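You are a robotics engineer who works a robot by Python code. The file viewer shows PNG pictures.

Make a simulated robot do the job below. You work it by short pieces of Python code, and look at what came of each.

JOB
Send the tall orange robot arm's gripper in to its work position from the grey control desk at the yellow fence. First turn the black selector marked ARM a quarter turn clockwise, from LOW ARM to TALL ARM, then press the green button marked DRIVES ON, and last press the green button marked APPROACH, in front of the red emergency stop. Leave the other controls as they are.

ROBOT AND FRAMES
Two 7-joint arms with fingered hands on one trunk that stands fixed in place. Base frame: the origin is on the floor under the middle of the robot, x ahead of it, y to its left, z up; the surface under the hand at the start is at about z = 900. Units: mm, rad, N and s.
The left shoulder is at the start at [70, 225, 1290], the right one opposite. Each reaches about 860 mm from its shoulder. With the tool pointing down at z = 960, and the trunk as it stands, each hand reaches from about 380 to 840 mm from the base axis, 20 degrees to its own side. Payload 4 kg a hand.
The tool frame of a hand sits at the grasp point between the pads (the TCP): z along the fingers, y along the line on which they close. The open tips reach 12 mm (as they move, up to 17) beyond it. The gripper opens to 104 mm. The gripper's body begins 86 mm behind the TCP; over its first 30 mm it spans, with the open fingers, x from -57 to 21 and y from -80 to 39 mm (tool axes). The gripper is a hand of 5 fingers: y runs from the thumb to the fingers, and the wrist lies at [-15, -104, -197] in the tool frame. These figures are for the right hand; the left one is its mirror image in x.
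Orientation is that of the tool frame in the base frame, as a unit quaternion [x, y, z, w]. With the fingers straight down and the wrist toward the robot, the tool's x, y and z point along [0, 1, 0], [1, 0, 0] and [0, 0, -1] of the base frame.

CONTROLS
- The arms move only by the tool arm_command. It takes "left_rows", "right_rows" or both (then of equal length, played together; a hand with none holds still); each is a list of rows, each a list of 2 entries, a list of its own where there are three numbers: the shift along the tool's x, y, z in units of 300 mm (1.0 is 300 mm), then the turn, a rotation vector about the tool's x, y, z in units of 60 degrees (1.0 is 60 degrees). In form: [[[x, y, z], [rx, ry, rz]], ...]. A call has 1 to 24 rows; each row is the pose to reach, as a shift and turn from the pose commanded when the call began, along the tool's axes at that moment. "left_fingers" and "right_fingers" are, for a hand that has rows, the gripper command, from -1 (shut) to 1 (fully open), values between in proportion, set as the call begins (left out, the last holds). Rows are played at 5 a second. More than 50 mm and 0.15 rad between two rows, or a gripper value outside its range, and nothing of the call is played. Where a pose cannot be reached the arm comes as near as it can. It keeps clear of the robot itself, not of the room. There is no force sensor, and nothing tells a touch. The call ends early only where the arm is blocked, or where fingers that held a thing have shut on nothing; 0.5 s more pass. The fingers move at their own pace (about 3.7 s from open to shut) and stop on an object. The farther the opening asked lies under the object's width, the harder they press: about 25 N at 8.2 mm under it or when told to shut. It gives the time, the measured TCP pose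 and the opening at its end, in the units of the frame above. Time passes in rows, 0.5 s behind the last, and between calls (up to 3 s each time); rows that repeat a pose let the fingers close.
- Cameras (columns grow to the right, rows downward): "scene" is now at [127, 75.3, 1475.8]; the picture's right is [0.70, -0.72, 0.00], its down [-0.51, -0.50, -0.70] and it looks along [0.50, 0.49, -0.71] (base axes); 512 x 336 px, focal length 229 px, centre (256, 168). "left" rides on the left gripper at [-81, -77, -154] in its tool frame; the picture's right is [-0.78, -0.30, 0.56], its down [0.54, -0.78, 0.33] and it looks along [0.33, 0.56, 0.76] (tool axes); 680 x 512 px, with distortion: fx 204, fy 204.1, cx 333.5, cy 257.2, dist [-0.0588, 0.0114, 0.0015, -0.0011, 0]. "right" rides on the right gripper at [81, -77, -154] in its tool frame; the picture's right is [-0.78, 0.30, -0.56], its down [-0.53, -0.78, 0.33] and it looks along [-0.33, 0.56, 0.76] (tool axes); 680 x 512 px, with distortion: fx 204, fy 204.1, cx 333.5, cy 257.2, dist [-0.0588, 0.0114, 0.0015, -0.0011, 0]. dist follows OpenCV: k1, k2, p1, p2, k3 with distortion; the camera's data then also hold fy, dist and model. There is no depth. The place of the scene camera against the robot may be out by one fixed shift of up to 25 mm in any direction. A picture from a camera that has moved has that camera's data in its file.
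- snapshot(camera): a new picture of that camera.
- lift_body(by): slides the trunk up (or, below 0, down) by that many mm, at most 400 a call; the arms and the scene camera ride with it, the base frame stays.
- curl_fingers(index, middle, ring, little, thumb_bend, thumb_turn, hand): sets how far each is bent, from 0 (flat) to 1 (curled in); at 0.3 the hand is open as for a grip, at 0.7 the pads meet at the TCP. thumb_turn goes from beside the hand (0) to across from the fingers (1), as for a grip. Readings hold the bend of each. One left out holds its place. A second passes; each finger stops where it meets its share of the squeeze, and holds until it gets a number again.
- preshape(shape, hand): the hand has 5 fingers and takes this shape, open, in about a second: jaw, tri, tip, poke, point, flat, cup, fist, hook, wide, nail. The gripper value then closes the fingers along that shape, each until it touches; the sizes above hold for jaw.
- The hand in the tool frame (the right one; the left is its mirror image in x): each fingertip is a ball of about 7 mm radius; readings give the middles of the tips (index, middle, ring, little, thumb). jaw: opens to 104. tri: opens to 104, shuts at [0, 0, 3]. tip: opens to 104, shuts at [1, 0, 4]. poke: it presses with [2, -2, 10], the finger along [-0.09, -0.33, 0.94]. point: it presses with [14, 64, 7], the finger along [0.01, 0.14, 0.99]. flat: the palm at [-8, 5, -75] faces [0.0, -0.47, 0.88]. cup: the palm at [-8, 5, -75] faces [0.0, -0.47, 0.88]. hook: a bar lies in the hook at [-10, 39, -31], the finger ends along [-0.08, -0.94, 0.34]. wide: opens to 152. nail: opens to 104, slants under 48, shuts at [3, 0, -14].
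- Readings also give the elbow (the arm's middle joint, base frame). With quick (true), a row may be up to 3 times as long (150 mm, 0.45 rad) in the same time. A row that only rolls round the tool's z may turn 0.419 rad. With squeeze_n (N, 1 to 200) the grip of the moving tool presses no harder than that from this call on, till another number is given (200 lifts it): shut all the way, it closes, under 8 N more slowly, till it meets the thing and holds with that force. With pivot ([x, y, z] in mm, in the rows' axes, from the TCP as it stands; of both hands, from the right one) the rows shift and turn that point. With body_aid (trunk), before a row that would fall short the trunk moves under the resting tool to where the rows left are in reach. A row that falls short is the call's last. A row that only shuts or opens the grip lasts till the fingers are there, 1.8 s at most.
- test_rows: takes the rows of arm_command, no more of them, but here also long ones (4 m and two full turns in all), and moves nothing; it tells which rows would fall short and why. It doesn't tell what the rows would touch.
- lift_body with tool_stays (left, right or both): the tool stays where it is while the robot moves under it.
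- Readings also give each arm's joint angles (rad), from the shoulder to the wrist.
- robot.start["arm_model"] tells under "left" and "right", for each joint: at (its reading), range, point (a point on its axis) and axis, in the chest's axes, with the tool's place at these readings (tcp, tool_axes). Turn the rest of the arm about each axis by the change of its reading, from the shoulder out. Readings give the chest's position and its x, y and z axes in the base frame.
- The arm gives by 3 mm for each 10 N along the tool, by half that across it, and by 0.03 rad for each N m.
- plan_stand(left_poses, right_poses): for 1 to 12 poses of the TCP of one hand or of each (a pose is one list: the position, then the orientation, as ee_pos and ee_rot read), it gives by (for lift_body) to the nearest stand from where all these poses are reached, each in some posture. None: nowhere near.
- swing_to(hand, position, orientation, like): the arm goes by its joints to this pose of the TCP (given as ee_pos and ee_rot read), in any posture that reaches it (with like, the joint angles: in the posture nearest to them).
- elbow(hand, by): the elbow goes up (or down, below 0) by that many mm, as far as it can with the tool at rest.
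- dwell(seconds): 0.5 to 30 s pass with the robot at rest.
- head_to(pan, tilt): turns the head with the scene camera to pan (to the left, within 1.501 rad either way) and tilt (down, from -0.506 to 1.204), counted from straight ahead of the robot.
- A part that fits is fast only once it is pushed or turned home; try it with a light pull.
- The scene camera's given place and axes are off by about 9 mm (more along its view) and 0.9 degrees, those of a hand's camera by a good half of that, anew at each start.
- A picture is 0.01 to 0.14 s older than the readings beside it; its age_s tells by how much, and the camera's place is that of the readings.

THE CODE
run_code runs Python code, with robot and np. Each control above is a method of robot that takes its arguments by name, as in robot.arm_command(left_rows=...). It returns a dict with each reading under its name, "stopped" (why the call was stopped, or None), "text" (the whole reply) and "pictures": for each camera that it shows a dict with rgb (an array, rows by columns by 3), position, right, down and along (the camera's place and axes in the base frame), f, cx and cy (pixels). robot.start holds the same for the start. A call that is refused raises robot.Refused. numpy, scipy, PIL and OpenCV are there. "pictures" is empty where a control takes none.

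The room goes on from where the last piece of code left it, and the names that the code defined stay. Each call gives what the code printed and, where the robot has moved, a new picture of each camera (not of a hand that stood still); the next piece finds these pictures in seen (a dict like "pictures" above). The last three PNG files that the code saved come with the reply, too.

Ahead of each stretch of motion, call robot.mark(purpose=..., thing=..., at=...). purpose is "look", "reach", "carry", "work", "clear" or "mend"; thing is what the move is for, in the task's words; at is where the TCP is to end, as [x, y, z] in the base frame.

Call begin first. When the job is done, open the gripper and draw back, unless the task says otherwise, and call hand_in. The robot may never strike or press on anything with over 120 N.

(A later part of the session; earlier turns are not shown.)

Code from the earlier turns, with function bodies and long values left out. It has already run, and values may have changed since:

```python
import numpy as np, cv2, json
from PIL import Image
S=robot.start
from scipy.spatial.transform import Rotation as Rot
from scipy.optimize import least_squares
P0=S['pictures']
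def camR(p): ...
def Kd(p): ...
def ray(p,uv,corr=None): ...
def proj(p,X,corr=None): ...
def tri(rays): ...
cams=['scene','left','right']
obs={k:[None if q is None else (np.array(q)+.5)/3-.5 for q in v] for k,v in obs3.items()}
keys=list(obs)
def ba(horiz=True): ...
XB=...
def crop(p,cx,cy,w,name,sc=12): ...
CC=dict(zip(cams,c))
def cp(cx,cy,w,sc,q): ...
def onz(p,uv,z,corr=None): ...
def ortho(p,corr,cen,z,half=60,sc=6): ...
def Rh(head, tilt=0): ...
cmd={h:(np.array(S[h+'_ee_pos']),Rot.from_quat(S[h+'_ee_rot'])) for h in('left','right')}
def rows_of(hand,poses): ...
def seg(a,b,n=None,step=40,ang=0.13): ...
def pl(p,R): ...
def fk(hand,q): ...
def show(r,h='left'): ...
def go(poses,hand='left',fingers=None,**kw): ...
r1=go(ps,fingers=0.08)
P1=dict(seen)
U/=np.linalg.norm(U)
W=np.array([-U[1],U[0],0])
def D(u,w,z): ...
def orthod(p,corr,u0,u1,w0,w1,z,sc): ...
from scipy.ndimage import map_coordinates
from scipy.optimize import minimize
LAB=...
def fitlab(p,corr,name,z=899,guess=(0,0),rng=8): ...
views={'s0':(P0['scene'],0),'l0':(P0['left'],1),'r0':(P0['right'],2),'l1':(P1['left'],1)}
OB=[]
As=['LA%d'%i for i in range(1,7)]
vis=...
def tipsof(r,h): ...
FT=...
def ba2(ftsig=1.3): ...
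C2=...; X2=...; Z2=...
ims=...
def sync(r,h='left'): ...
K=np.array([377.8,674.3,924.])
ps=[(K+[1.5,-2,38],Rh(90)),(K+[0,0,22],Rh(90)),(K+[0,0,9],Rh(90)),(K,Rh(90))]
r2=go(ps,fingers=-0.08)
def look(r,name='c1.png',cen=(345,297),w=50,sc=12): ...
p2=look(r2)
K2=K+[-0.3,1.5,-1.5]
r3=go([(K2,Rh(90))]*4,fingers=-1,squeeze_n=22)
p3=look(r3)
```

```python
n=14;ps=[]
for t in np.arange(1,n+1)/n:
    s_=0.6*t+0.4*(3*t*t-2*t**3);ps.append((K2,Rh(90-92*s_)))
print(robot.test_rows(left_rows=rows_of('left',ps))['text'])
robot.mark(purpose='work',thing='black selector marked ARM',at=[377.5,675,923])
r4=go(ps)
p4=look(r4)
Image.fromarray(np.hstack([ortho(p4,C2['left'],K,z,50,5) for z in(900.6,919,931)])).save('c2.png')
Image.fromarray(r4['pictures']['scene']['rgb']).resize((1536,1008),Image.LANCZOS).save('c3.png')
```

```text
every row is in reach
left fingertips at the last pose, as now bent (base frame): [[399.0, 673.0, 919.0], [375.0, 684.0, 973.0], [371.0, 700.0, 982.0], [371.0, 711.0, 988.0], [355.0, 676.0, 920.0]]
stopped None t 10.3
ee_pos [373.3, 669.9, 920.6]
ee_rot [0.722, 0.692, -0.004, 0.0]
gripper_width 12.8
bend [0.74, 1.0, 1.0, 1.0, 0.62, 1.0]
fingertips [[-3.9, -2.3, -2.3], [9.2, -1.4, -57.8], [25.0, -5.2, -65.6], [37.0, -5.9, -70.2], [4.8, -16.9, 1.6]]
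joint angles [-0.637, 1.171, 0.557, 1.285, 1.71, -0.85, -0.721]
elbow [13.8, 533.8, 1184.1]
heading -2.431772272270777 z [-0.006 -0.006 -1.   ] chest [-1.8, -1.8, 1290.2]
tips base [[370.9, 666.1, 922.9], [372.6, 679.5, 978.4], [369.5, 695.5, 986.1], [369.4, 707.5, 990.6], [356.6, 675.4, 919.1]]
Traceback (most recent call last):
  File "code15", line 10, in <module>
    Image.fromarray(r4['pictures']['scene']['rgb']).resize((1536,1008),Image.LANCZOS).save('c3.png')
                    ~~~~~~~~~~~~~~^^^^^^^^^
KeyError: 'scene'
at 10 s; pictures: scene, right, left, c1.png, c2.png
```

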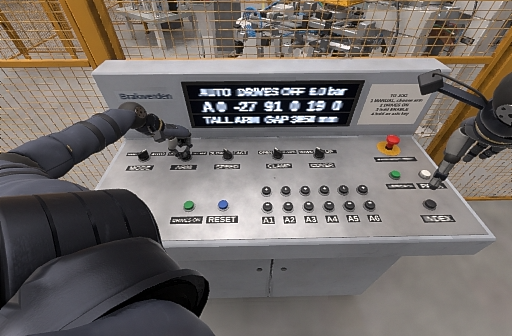

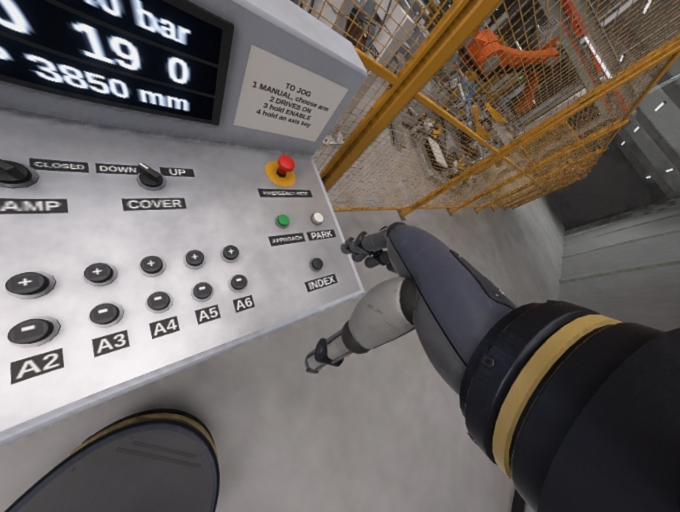

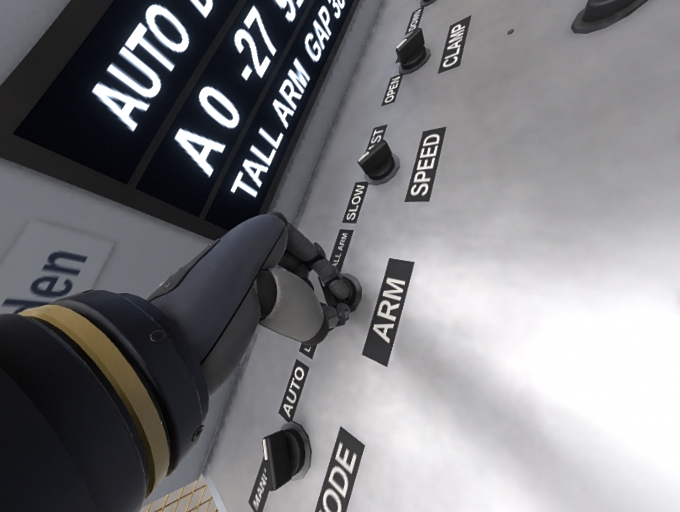

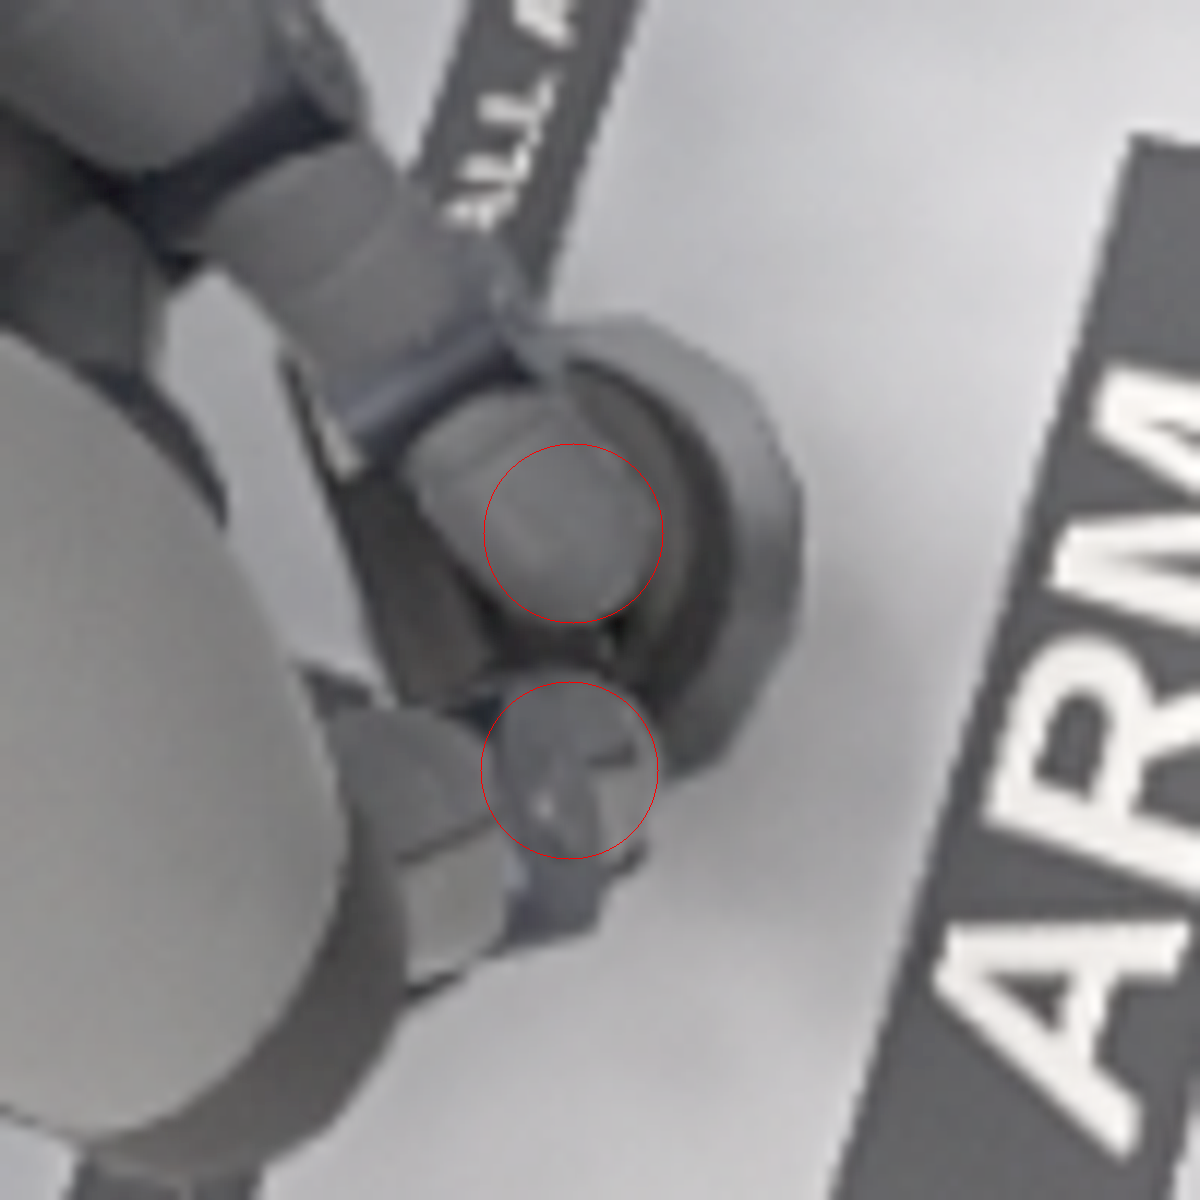

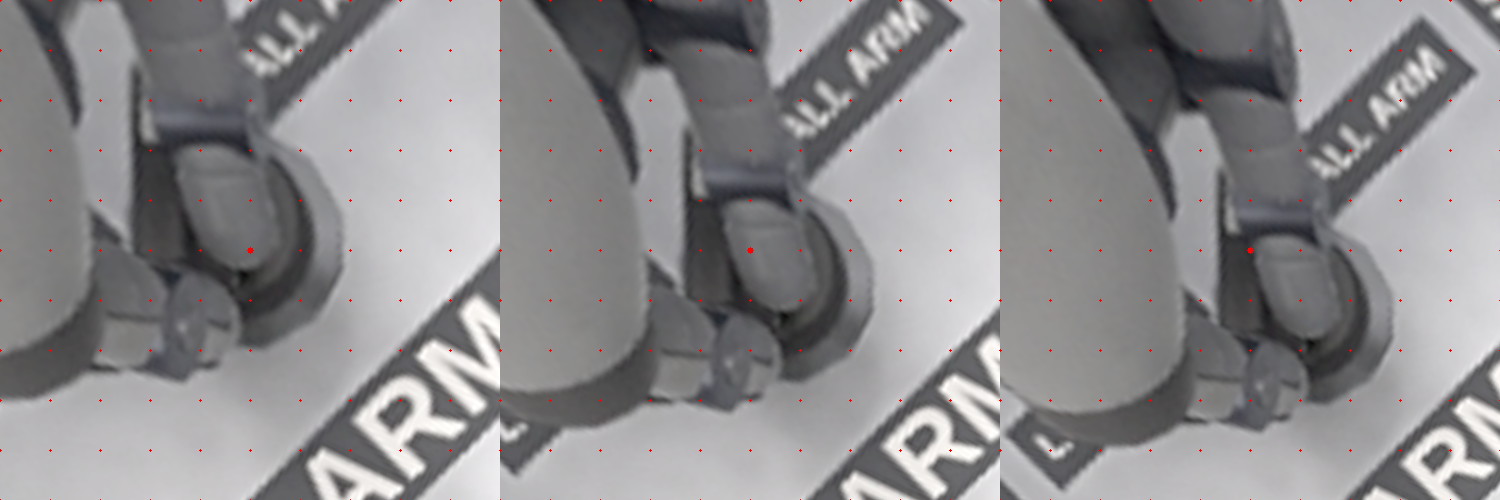

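```python
DRV=X2['DRV'].copy();RD=Rh(0,14)
HD=DRV+[0,0,55]
ps=[([370,662,923.5],Rh(-2)),([369,660,930],Rh(-2)),([367,657,948],Rh(-2)),([360,646,968],Rh(-2,1))]
ps+=seg(ps[-1],(HD+[12,20,8],Rh(0,13)),n=5)+[(HD+[3,5,3],RD),(HD,RD)]
t=robot.test_rows(left_rows=rows_of('left',ps))['text'];print(t)
if t.startswith('every'):
    robot.mark(purpose='clear',thing='black selector marked ARM',at=HD.tolist())
    r5=go(ps,fingers=-0.35)
    robot.mark(purpose='reach',thing='green button marked DRIVES ON',at=(DRV+[0,0,10]).tolist())
    r6=robot.preshape(shape='poke',hand='left');show(r6)
```

```text
every row is in reach
left fingertips at the last pose, as now bent (base frame): [[259.0, 482.0, 968.0], [245.0, 494.0, 1022.0], [240.0, 510.0, 1029.0], [238.0, 522.0, 1033.0], [245.0, 491.0, 960.0]]
stopped None t 13.0
ee_pos [259.0, 487.4, 967.5]
ee_rot [0.703, 0.7, 0.086, 0.085]
gripper_width 33.3
bend [0.56, 0.93, 0.95, 0.96, 0.57, 1.0]
fingertips [[-0.3, 23.6, 3.7], [8.6, -3.9, -47.0], [24.3, -7.9, -56.2], [37.2, -8.0, -62.1], [-0.7, -25.2, 3.4]]
joint angles [-0.85, 0.33, 1.026, 2.222, 1.316, -1.004, -0.564]
elbow [-153.7, 347.8, 1081.1]
heading -0.2588273347204215 z [ 0.24   0.001 -0.971] chest [0.6, 0.7, 1290.0]
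tips base [[282.8, 487.0, 969.6], [244.0, 496.0, 1012.2], [237.9, 511.7, 1020.2], [236.5, 524.6, 1025.9], [235.4, 486.8, 958.1]]
stopped None t 14.6
ee_pos [259.1, 487.4, 967.2]
ee_rot [0.703, 0.701, 0.085, 0.086]
gripper_width 0.3
bend [0.7, 0.9, 0.92, 0.94, 1.0, 0.94]
fingertips [[-2.0, 2.2, 4.0], [9.0, -3.2, -42.0], [24.9, -6.9, -51.3], [37.1, -8.8, -58.8], [-11.4, 0.7, -39.1]]
joint angles [-0.85, 0.332, 1.026, 2.222, 1.316, -1.004, -0.564]
elbow [-153.7, 347.8, 1081.1]
heading -0.15560327247042383 z [ 0.24  -0.002 -0.971] chest [0.7, 0.8, 1290.0]
tips base [[262.2, 485.4, 963.8], [245.9, 496.5, 1007.2], [240.2, 512.4, 1015.3], [236.6, 524.6, 1022.1], [250.4, 476.1, 1005.3]]
at 15 s; pictures: scene, left
```

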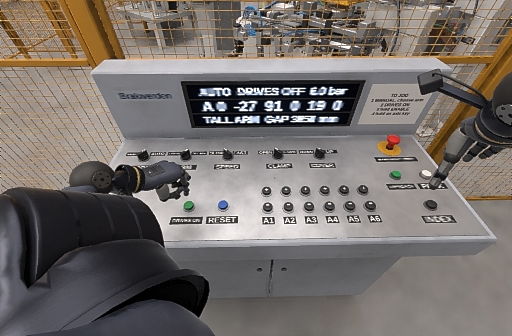

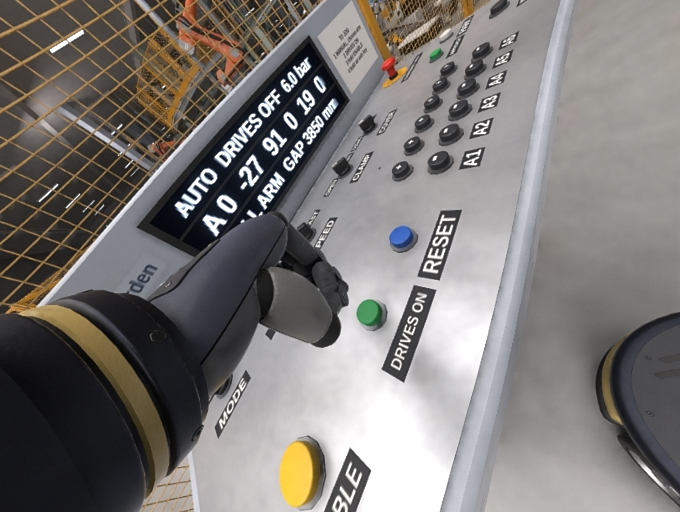

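```python
P6=dict(seen)
views['l3']=(p3,1);views['l4']=(p4,1);views['l6']=(P6['left'],1)
def addview(vn,ls):
    for l in ls:
        g=(X2[l]@U-(LAB[l][0]-480),X2[l]@W-(880-LAB[l][1]))
        uv,s_,sc=fitlab(views[vn][0],C2['left'],l,z=Z2[0],guess=g,rng=4);OB.append((vn,l,uv,.4));print(vn,l,(s_-g).round(1),round(sc),end=' | ')
addview('l3',['ARM','TALL','ENABLE']);addview('l4',['ARM','SPEED','CLAMP']);addview('l6',['DRIVES','RESET','LA1','LA2','LA3','CLAMP'])
def blob(p,uv,w=25):
    x,y=map(int,uv);a=p['rgb'][y-w:y+w,x-w:x+w].astype(float);return a
C2,X2,Z2=ba2(1.3);print({k:X2[k].round(1) for k in('ARM','DRV','APP')})
a=np.hstack([ortho(p,C2[cn],X2['DRV'],Z2[1],40,5) for p,cn in((P0['left'],'left'),(P6['left'],'left'),(P6['scene'],'scene'))])
b=np.hstack([ortho(p,C2[cn],X2['APP'],Z2[1],40,5) for p,cn in((P0['left'],'left'),(P6['left'],'left'),(P0['right'],'right'))])
Image.fromarray(np.vstack([a,b])).save('c1.png')
crop(P6['scene'],185,160,55,'c3.png',10)
```

```text
l3 ARM [-0.7 -0.8] 77 | l3 TALL [-0.8 -0.7] 115 | l3 ENABLE [-0.4 -1.1] 49 | l4 ARM [-0.4  2.3] 129 | l4 SPEED [0.2 2.7] 95 | l4 CLAMP [2.4 3.6] 73 | l6 DRIVES [-0.8  1.8] 142 | l6 RESET [-0.6  1.9] 119 | l6 LA1 [-0.1  1.8] 84 | l6 LA2 [-0.4  2.1] 80 | l6 LA3 [-0.2  2.2] 67 | l6 CLAMP [-0.4  2.6] 30 | 
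cost 42.56979957535511 178 z [902.107 912.944] [0.96  1.143]
[[-4.688 12.121  7.26  -0.166  0.206  0.413]
 [-3.34   2.438  1.152 -0.323 -0.432 -0.212]
 [-0.481 -1.547 -6.723  0.203 -0.418  0.157]]
tips [array([-1. ,  2.7]), array([-3.3,  0. ]), array([-1.3,  0.6]), array([ 0.6, -0.7]), array([ 0.4, -0.1]), array([-0.1,  0.1])]
{'ARM': array([343.4, 639.8, 902.1]), 'DRV': array([262.3, 486. , 912.9]), 'APP': array([802.6, 100.4, 912.8])}
at 15 s; pictures: c1.png, c3.png
```

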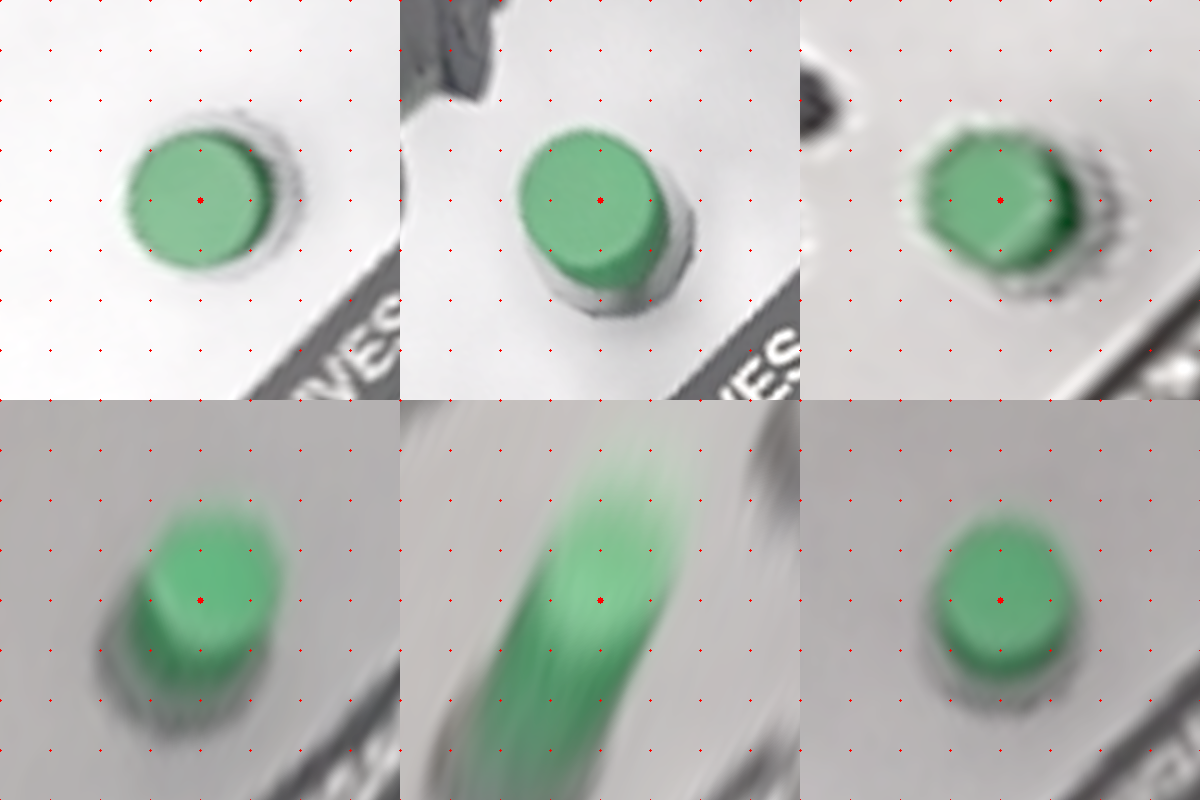

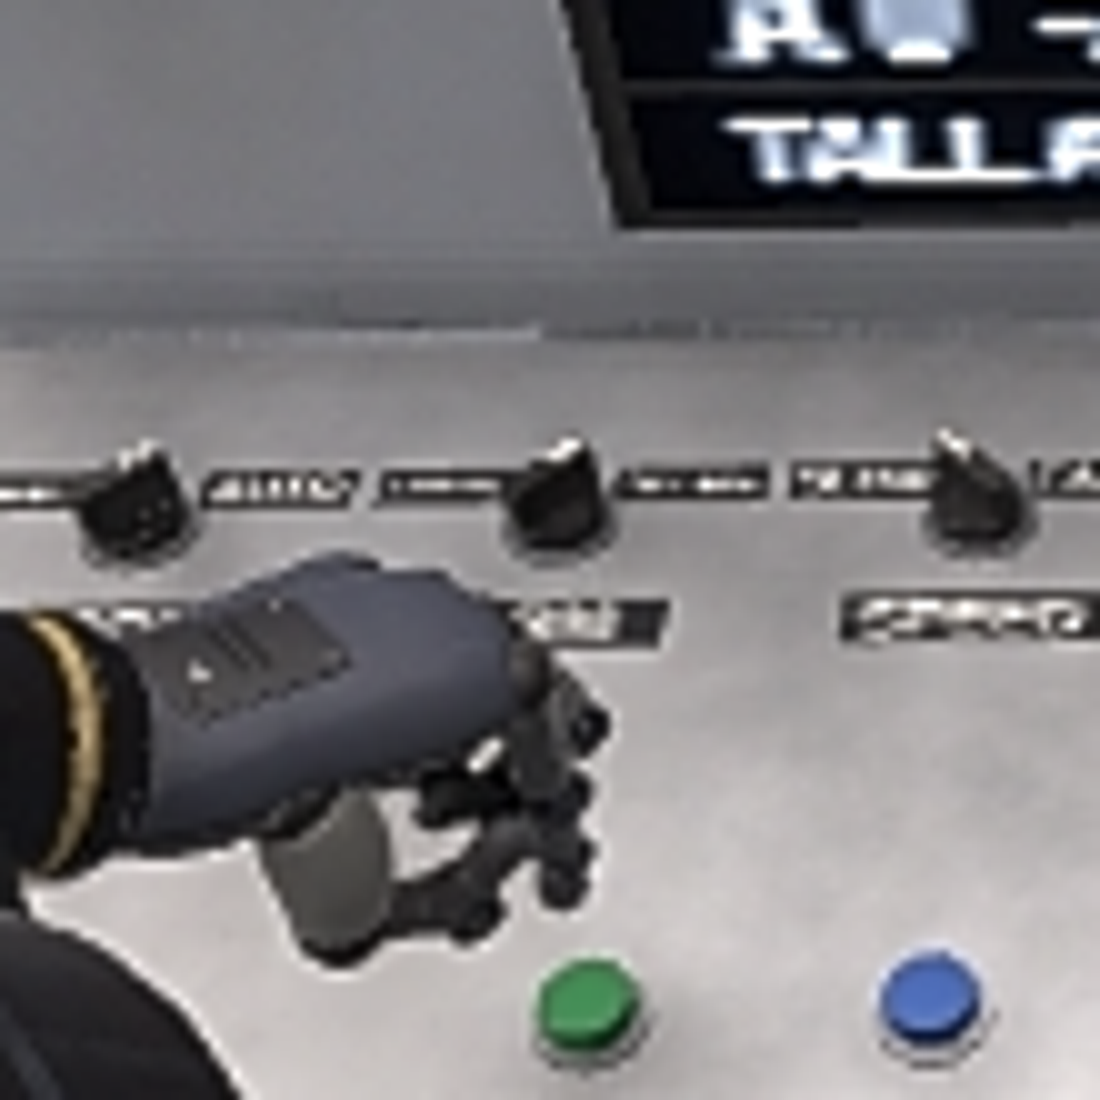

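```python
pc,Rc=cmd['left']
robot.mark(purpose='work',thing='green button marked DRIVES ON',at=[259,489,917])
r7=go([(pc+[0,2,-18],Rc),(pc+[0,2,-35],Rc),(pc+[0,2,-44],Rc),(pc+[0,2,-50.5],Rc)])
p7=look(r7)
```

```text
stopped None t 15.8
ee_pos [261.6, 487.4, 919.7]
ee_rot [0.703, 0.7, 0.089, 0.086]
gripper_width 0.3
bend [0.71, 0.93, 0.95, 0.96, 1.0, 1.0]
fingertips [[-2.4, -0.1, 3.2], [9.5, -4.5, -47.2], [25.3, -7.5, -54.7], [37.6, -9.1, -61.9], [-6.3, -2.8, -40.7]]
joint angles [-0.813, 0.288, 0.925, 2.122, 1.293, -0.925, -0.688]
elbow [-149.8, 333.3, 1065.7]
heading -0.27994457775336584 z [ 0.246  0.004 -0.969] chest [-0.4, -0.4, 1289.8]
tips base [[262.3, 485.0, 916.6], [245.7, 496.7, 964.4], [241.0, 512.5, 971.0], [237.7, 524.8, 977.6], [248.9, 481.0, 958.4]]
at 16 s; pictures: scene, left, c1.png
```

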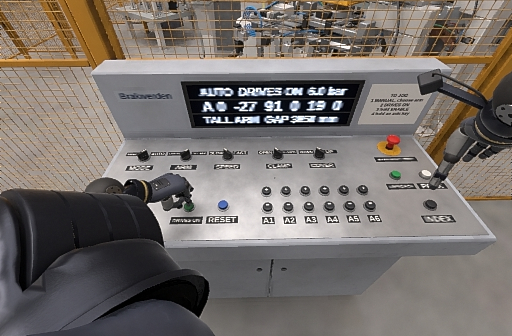

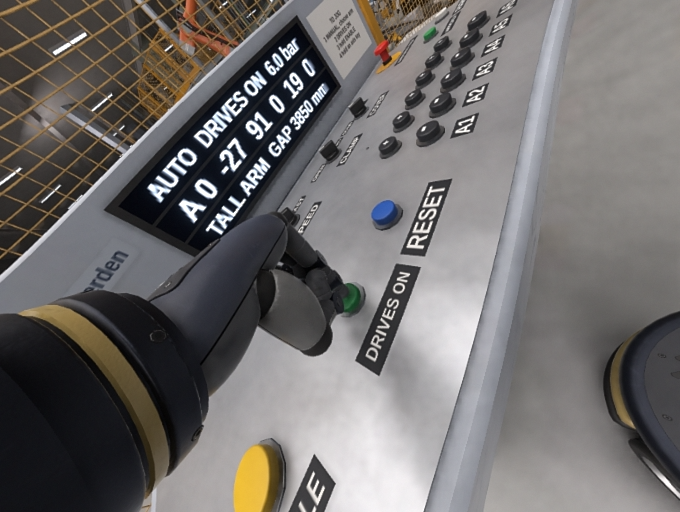

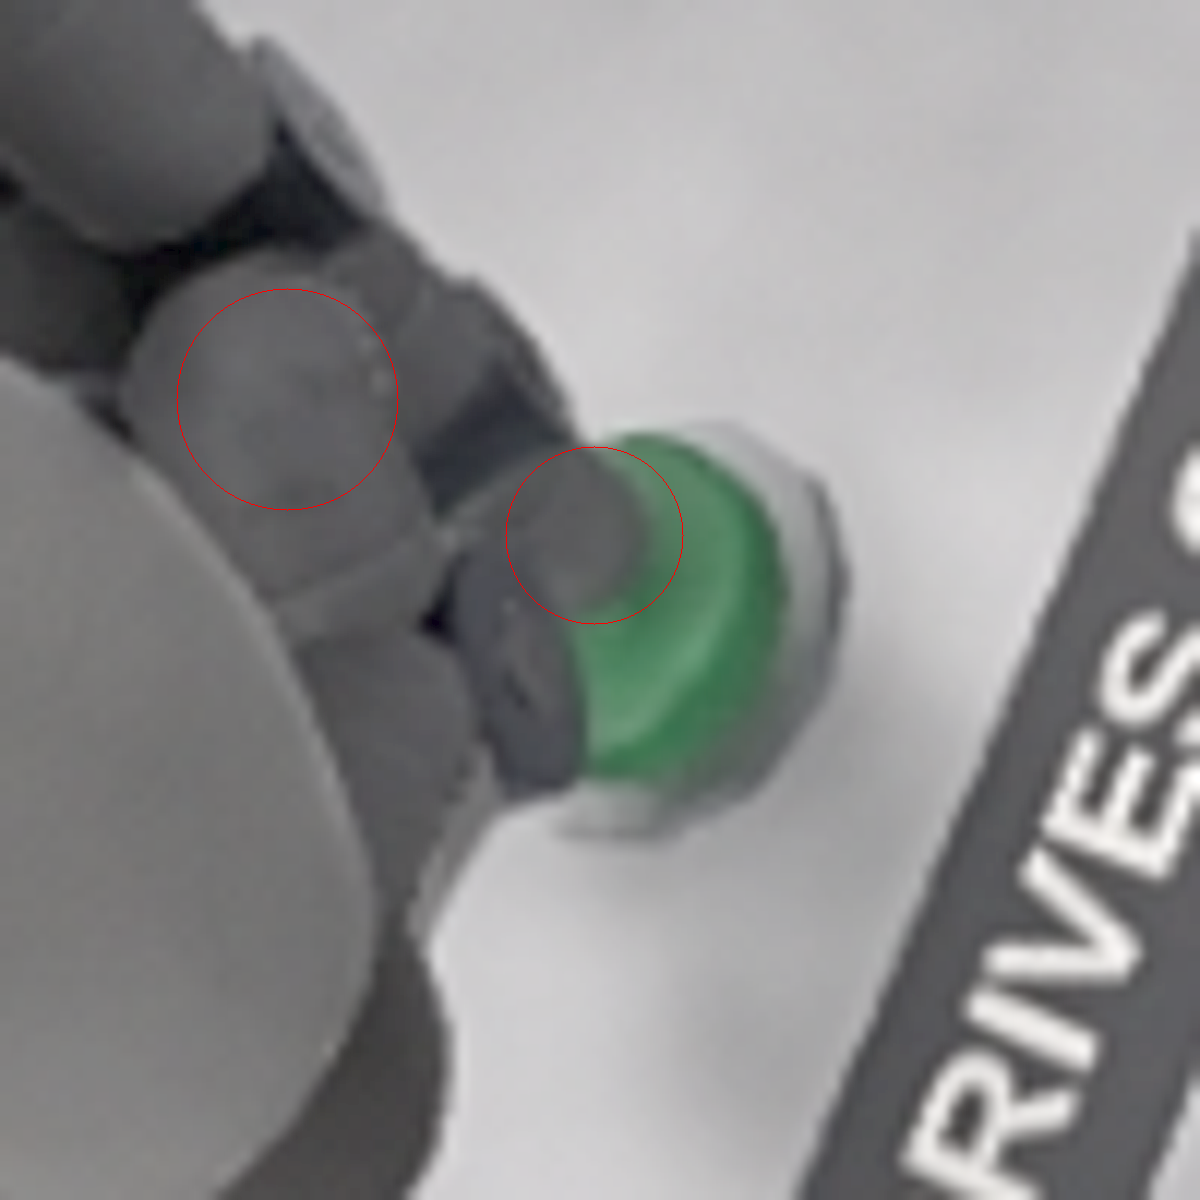

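```python
APP=X2['APP']+[1,0,0.5];RA=Rh(-20,24);tipt=np.array([-2,1.5,4.])
pc,Rc=cmd['left']
HA=APP+[0,0,7+30]-RA.apply(tipt)
ps=[(pc+[0,0,16],Rc),(pc+[8,-6,40],Rc),(pc+[34,-24,52],Rc)]
ps+=seg(ps[-1],(HA+[-28,20,7],RA),step=46)+[(HA+[-8,6,3],RA),(HA,RA)]
print(len(ps),HA)
t=robot.test_rows(left_rows=rows_of('left',ps+[(HA-[0,0,40],RA)]))['text'];print(t)
if t.startswith('every'):
    robot.mark(purpose='reach',thing='green button marked APPROACH',at=HA.tolist())
    r8=go(ps)
    p8=look(r8)
    Image.fromarray(np.hstack([ortho(p8,C2['left'],APP,z,50,5) for z in(902,913.5)])).save('c2.png')
```

```text
18 [801.466 103.256 953.318]
every row is in reach
left fingertips at the last pose, as now bent (base frame): [[801.0, 100.0, 911.0], [782.0, 118.0, 955.0], [782.0, 135.0, 961.0], [781.0, 148.0, 966.0], [780.0, 103.0, 950.0]]
stopped None t 19.8
ee_pos [802.7, 101.3, 954.9]
ee_rot [0.802, 0.56, 0.119, 0.168]
gripper_width 0.3
bend [0.71, 0.93, 0.95, 0.96, 1.0, 1.0]
fingertips [[-2.4, -0.1, 3.2], [9.5, -4.5, -47.2], [25.3, -7.5, -54.7], [37.6, -9.1, -61.9], [-6.3, -2.8, -40.7]]
joint angles [0.911, 0.103, -0.508, 0.78, 0.59, -0.546, -0.157]
elbow [338.7, 253.0, 1103.9]
heading -20.186138568482708 z [ 0.379 -0.136 -0.915] chest [-0.5, 1.3, 1288.2]
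tips base [[803.0, 98.6, 951.9], [784.2, 118.1, 996.3], [784.2, 134.9, 1002.0], [784.3, 147.9, 1008.0], [782.7, 101.8, 991.0]]
at 20 s; pictures: scene, left, c1.png, c2.png
```

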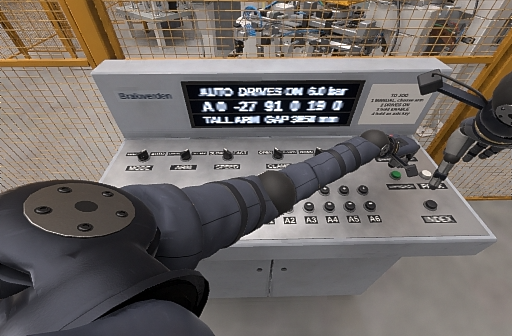

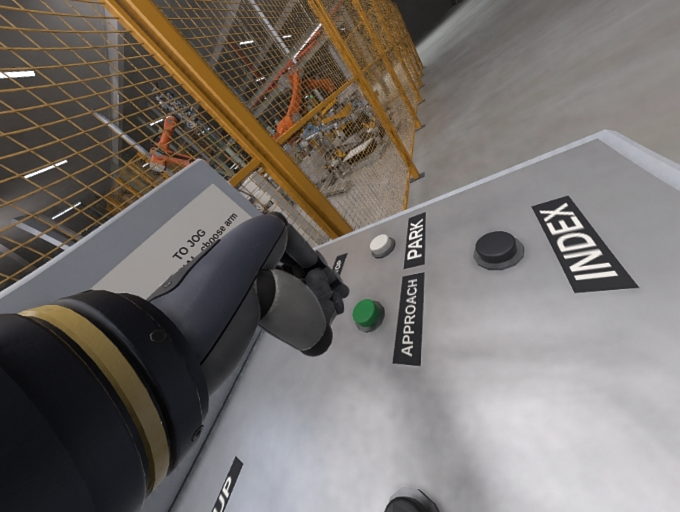

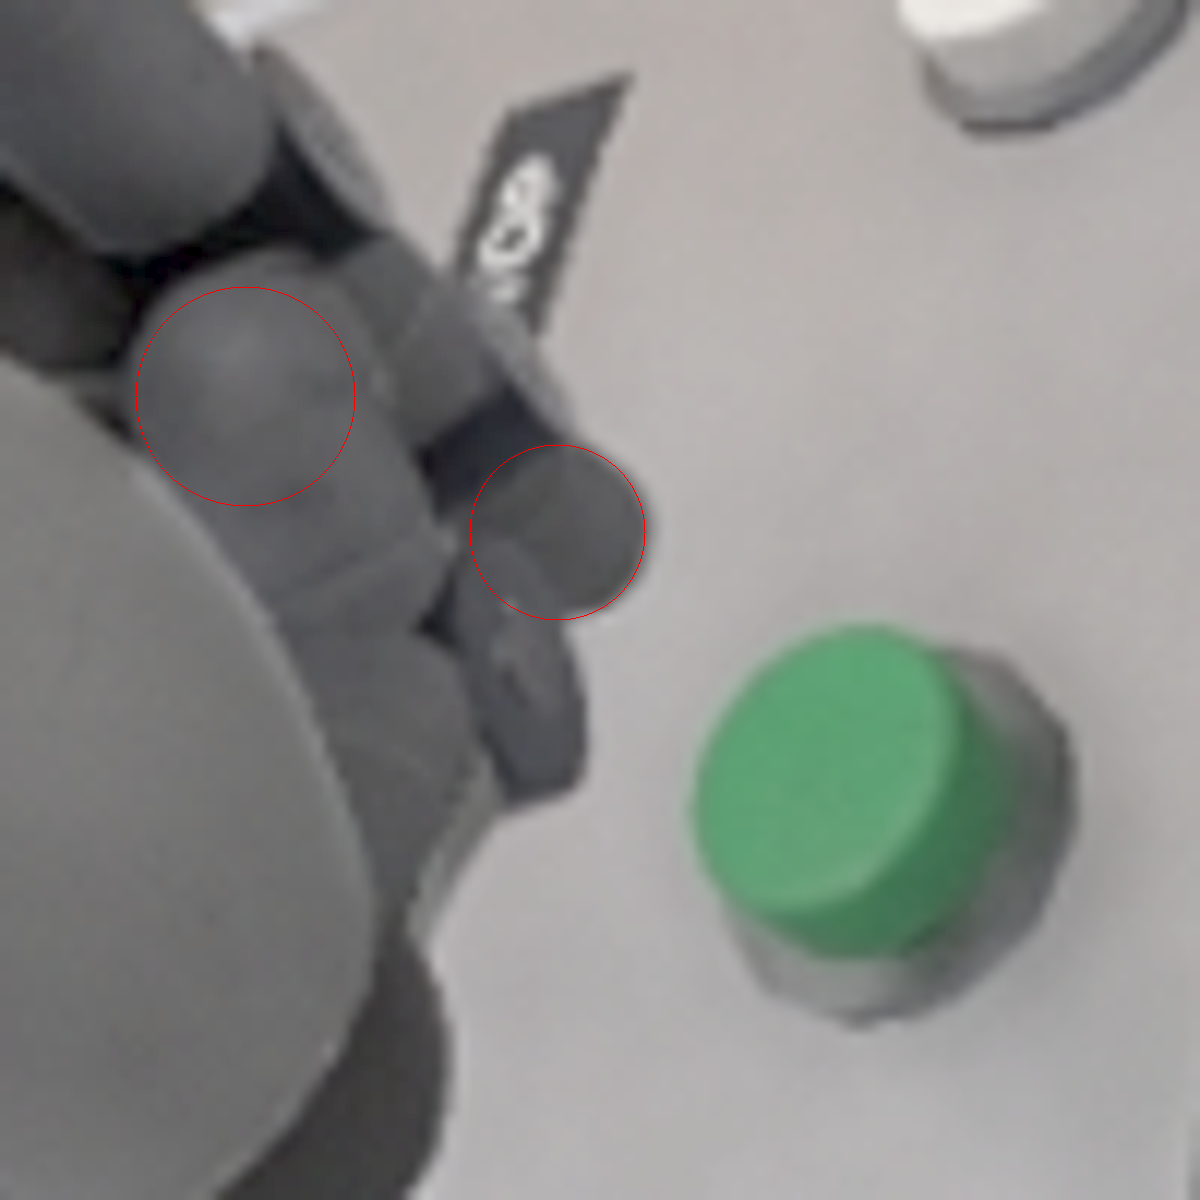

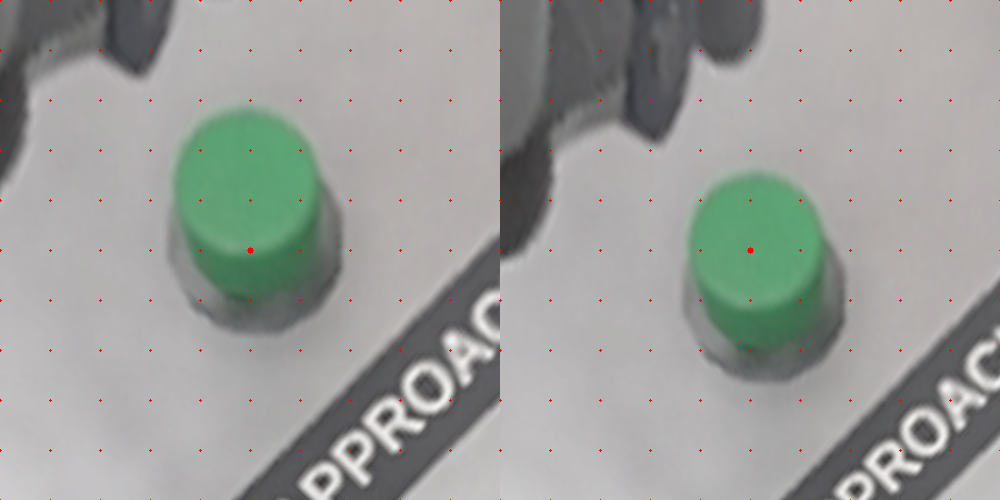

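```python
pc,Rc=cmd['left']
robot.mark(purpose='work',thing='green button marked APPROACH',at=[804,102,916])
r9=go([(pc+[1.5,0,-20],Rc),(pc+[1.5,0,-31],Rc),(pc+[1.5,0,-38.5],Rc)])
p9=look(r9)
```

```text
stopped None t 20.8
ee_pos [802.4, 99.6, 918.4]
ee_rot [0.801, 0.56, 0.121, 0.171]
gripper_width 0.3
bend [0.71, 0.93, 0.95, 0.96, 1.0, 1.0]
fingertips [[-2.7, 1.2, 3.1], [9.5, -4.5, -47.2], [25.3, -7.5, -54.7], [37.6, -9.1, -61.9], [-6.3, -2.8, -40.7]]
joint angles [0.92, 0.07, -0.52, 0.625, 0.693, -0.417, -0.281]
elbow [344.3, 239.0, 1106.8]
heading -20.114486623018642 z [ 0.386 -0.139 -0.912] chest [-1.7, 0.3, 1289.2]
tips base [[803.7, 96.3, 916.1], [783.6, 116.5, 959.6], [783.6, 133.3, 965.3], [783.6, 146.4, 971.2], [782.1, 100.2, 954.4]]
at 22 s; pictures: scene, left, c1.png
```

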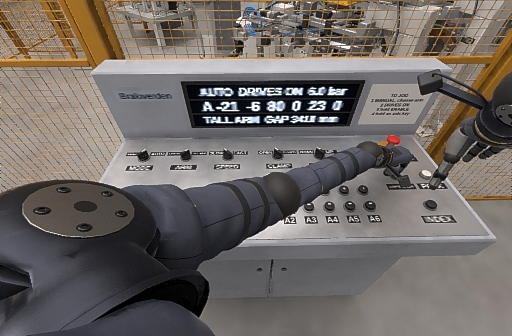

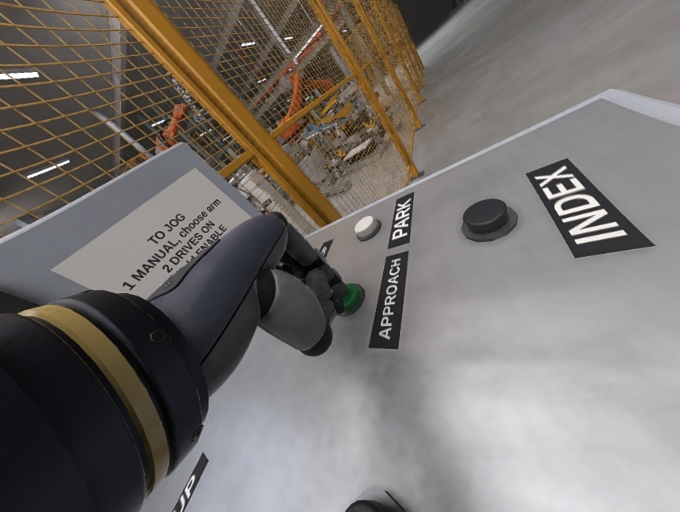

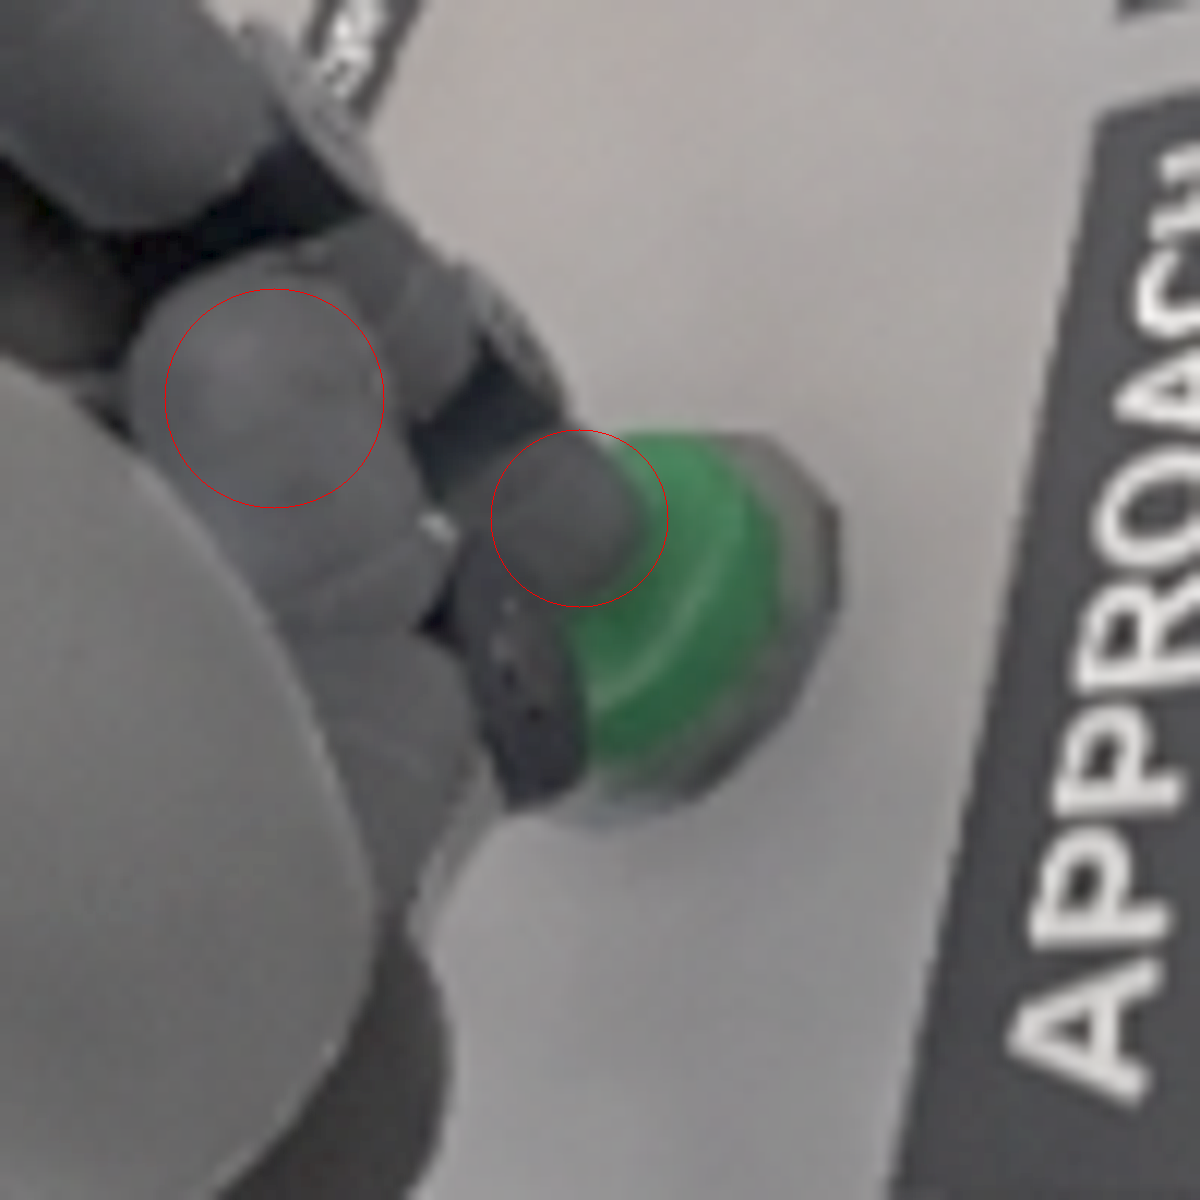

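```python
pc,Rc=cmd['left'];E=np.array([600,300,1060.])
ps=[(pc+[0,0,16],Rc),(pc+[-6,8,40],Rc),(pc+[-22,40,54],Rc),(pc+[-46,76,66],Rh(-18,22))]
ps+=seg(ps[-1],(E+[12,-10,-6],Rh(-10,14)),step=46)+[(E,Rh(-10,14))]
t=robot.test_rows(left_rows=rows_of('left',ps))['text'];print(t)
if t.startswith('every'):
    robot.mark(purpose='clear',thing='green button marked APPROACH',at=E.tolist())
    r10=go(ps)
    r11=robot.preshape(shape='jaw',hand='left');show(r11)
    pr=robot.snapshot(camera='right')['pictures']['right'];Image.fromarray(pr['rgb']).save('c1.png')
```

```text
every row is in reach
left fingertips at the last pose, as now bent (base frame): [[596.0, 296.0, 1057.0], [585.0, 310.0, 1105.0], [583.0, 327.0, 1112.0], [582.0, 339.0, 1118.0], [585.0, 295.0, 1099.0]]
stopped None t 26.4
ee_pos [600.0, 299.6, 1059.6]
ee_rot [0.762, 0.636, 0.079, 0.095]
gripper_width 0.3
bend [0.71, 0.93, 0.95, 0.96, 1.0, 1.0]
fingertips [[-2.7, 1.2, 3.1], [9.5, -4.5, -47.2], [25.3, -7.5, -54.7], [37.6, -9.1, -61.9], [-6.3, -2.8, -40.7]]
joint angles [0.468, 0.696, -0.188, 1.895, 0.679, -1.264, 0.209]
elbow [203.4, 432.6, 1070.0]
heading -10.296899525712375 z [ 0.241 -0.044 -0.969] chest [-0.4, 0.4, 1290.0]
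tips base [[601.4, 296.6, 1056.9], [586.0, 311.8, 1104.3], [584.2, 328.2, 1110.8], [583.1, 340.9, 1117.4], [586.4, 295.7, 1098.4]]
stopped None t 27.3
ee_pos [600.4, 299.3, 1059.3]
ee_rot [0.762, 0.636, 0.078, 0.094]
gripper_width 96.9
bend [0.32, 0.32, 0.36, 0.39, 0.34, 0.97]
fingertips [[-4.6, 55.5, 3.9], [11.1, 56.2, 3.5], [26.9, 51.6, 2.2], [41.6, 49.3, -14.3], [-0.2, -57.5, 1.8]]
joint angles [0.469, 0.696, -0.19, 1.892, 0.681, -1.264, 0.209]
elbow [203.4, 432.6, 1070.0]
heading -10.295106485514355 z [ 0.238 -0.044 -0.97 ] chest [-0.4, 0.4, 1290.0]
tips base [[653.5, 285.0, 1069.0], [656.9, 300.3, 1069.5], [655.0, 316.7, 1069.7], [651.5, 332.3, 1085.1], [545.9, 309.0, 1043.6]]
at 28 s; pictures: scene, left, c1.png
```

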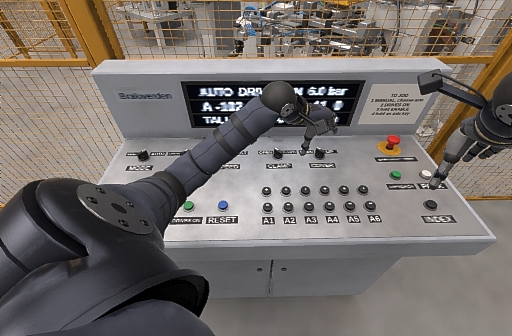

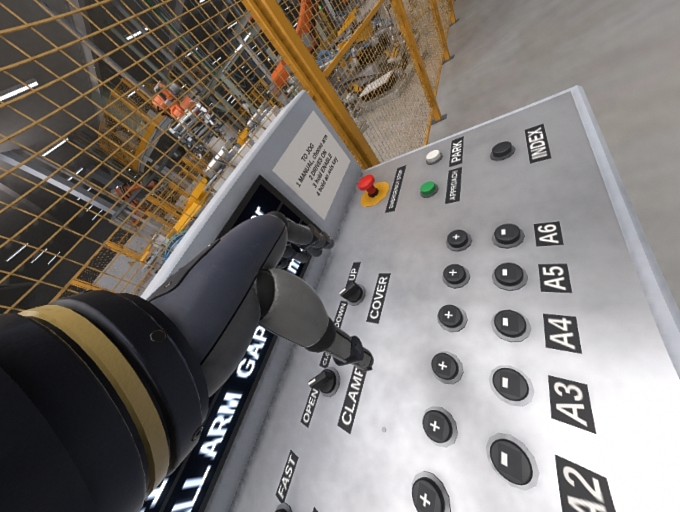

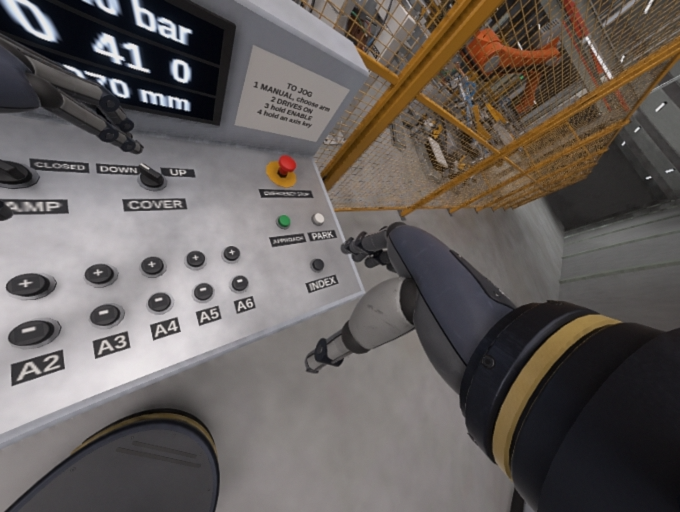

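```python
def disp():
    pr=robot.snapshot(camera='right')['pictures']['right'];sc_=robot.snapshot(camera='scene')['pictures']['scene']
    a=Image.fromarray(pr['rgb']).crop((0,0,250,140)).resize((750,420),Image.LANCZOS);b=Image.fromarray(sc_['rgb']).crop((175,45,375,150)).resize((800,420),Image.LANCZOS)
    return np.hstack([a,b])
d0=disp();robot.dwell(seconds=2);d1=disp()
Image.fromarray(np.vstack([d0,d1])).save('c1.png')
```

```text
at 30 s; pictures: scene, c1.png
```

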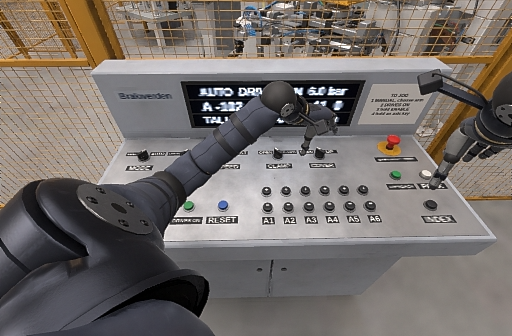

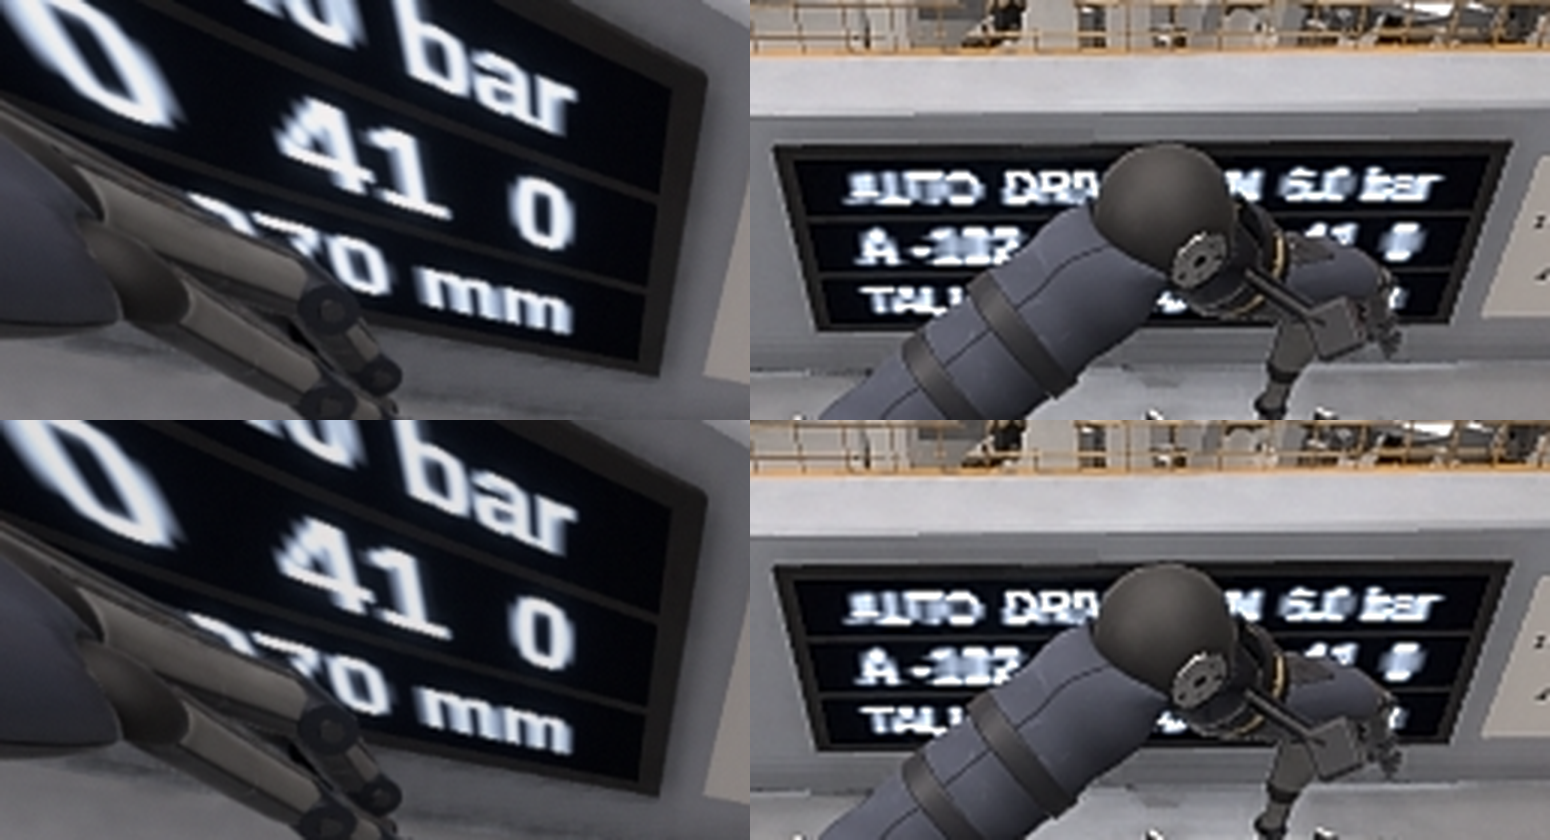

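```python
pn=robot.snapshot(camera='left')['pictures']['left']
print(r10['pictures'].keys(),r9['pictures'].keys(),len(ps))
a=crop(r10['pictures']['left'],190,125,60,'c1.png',7);b=crop(pn,190,125,60,'c1.png',7)
Image.fromarray(np.hstack([a,b])).save('c1.png')
a=crop(p8,175,130,60,'c2.png',7);b=crop(p9,175,130,60,'c2.png',7)
Image.fromarray(np.hstack([a,b])).save('c2.png')
pr=robot.snapshot(camera='right')['pictures']['right'];crop(pr,95,80,50,'c3.png',10)
```

```text
dict_keys([]) dict_keys([]) 10
Traceback (most recent call last):
  File "code23", line 4, in <module>
    a=crop(r10['pictures']['left'],190,125,60,'c1.png',7);b=crop(pn,190,125,60,'c1.png',7)
           ~~~~~~~~~~~~~~~^^^^^^^^
KeyError: 'left'
at 30 s; pictures: none, as the robot has not moved
```

```python
a=crop(pn,195,130,80,'c1.png',8).rotate(-50,Image.BICUBIC);a.save('c1.png')
a=crop(p8,175,130,60,'c2.png',7);b=crop(p9,175,130,60,'c2.png',7)
Image.fromarray(np.hstack([a,b])).save('c2.png')
pr=robot.snapshot(camera='right')['pictures']['right'];crop(pr,95,80,50,'c3.png',10)
print(p9.get('age_s'))
```

```text
0.03
at 30 s; pictures: c1.png, c2.png, c3.png
```

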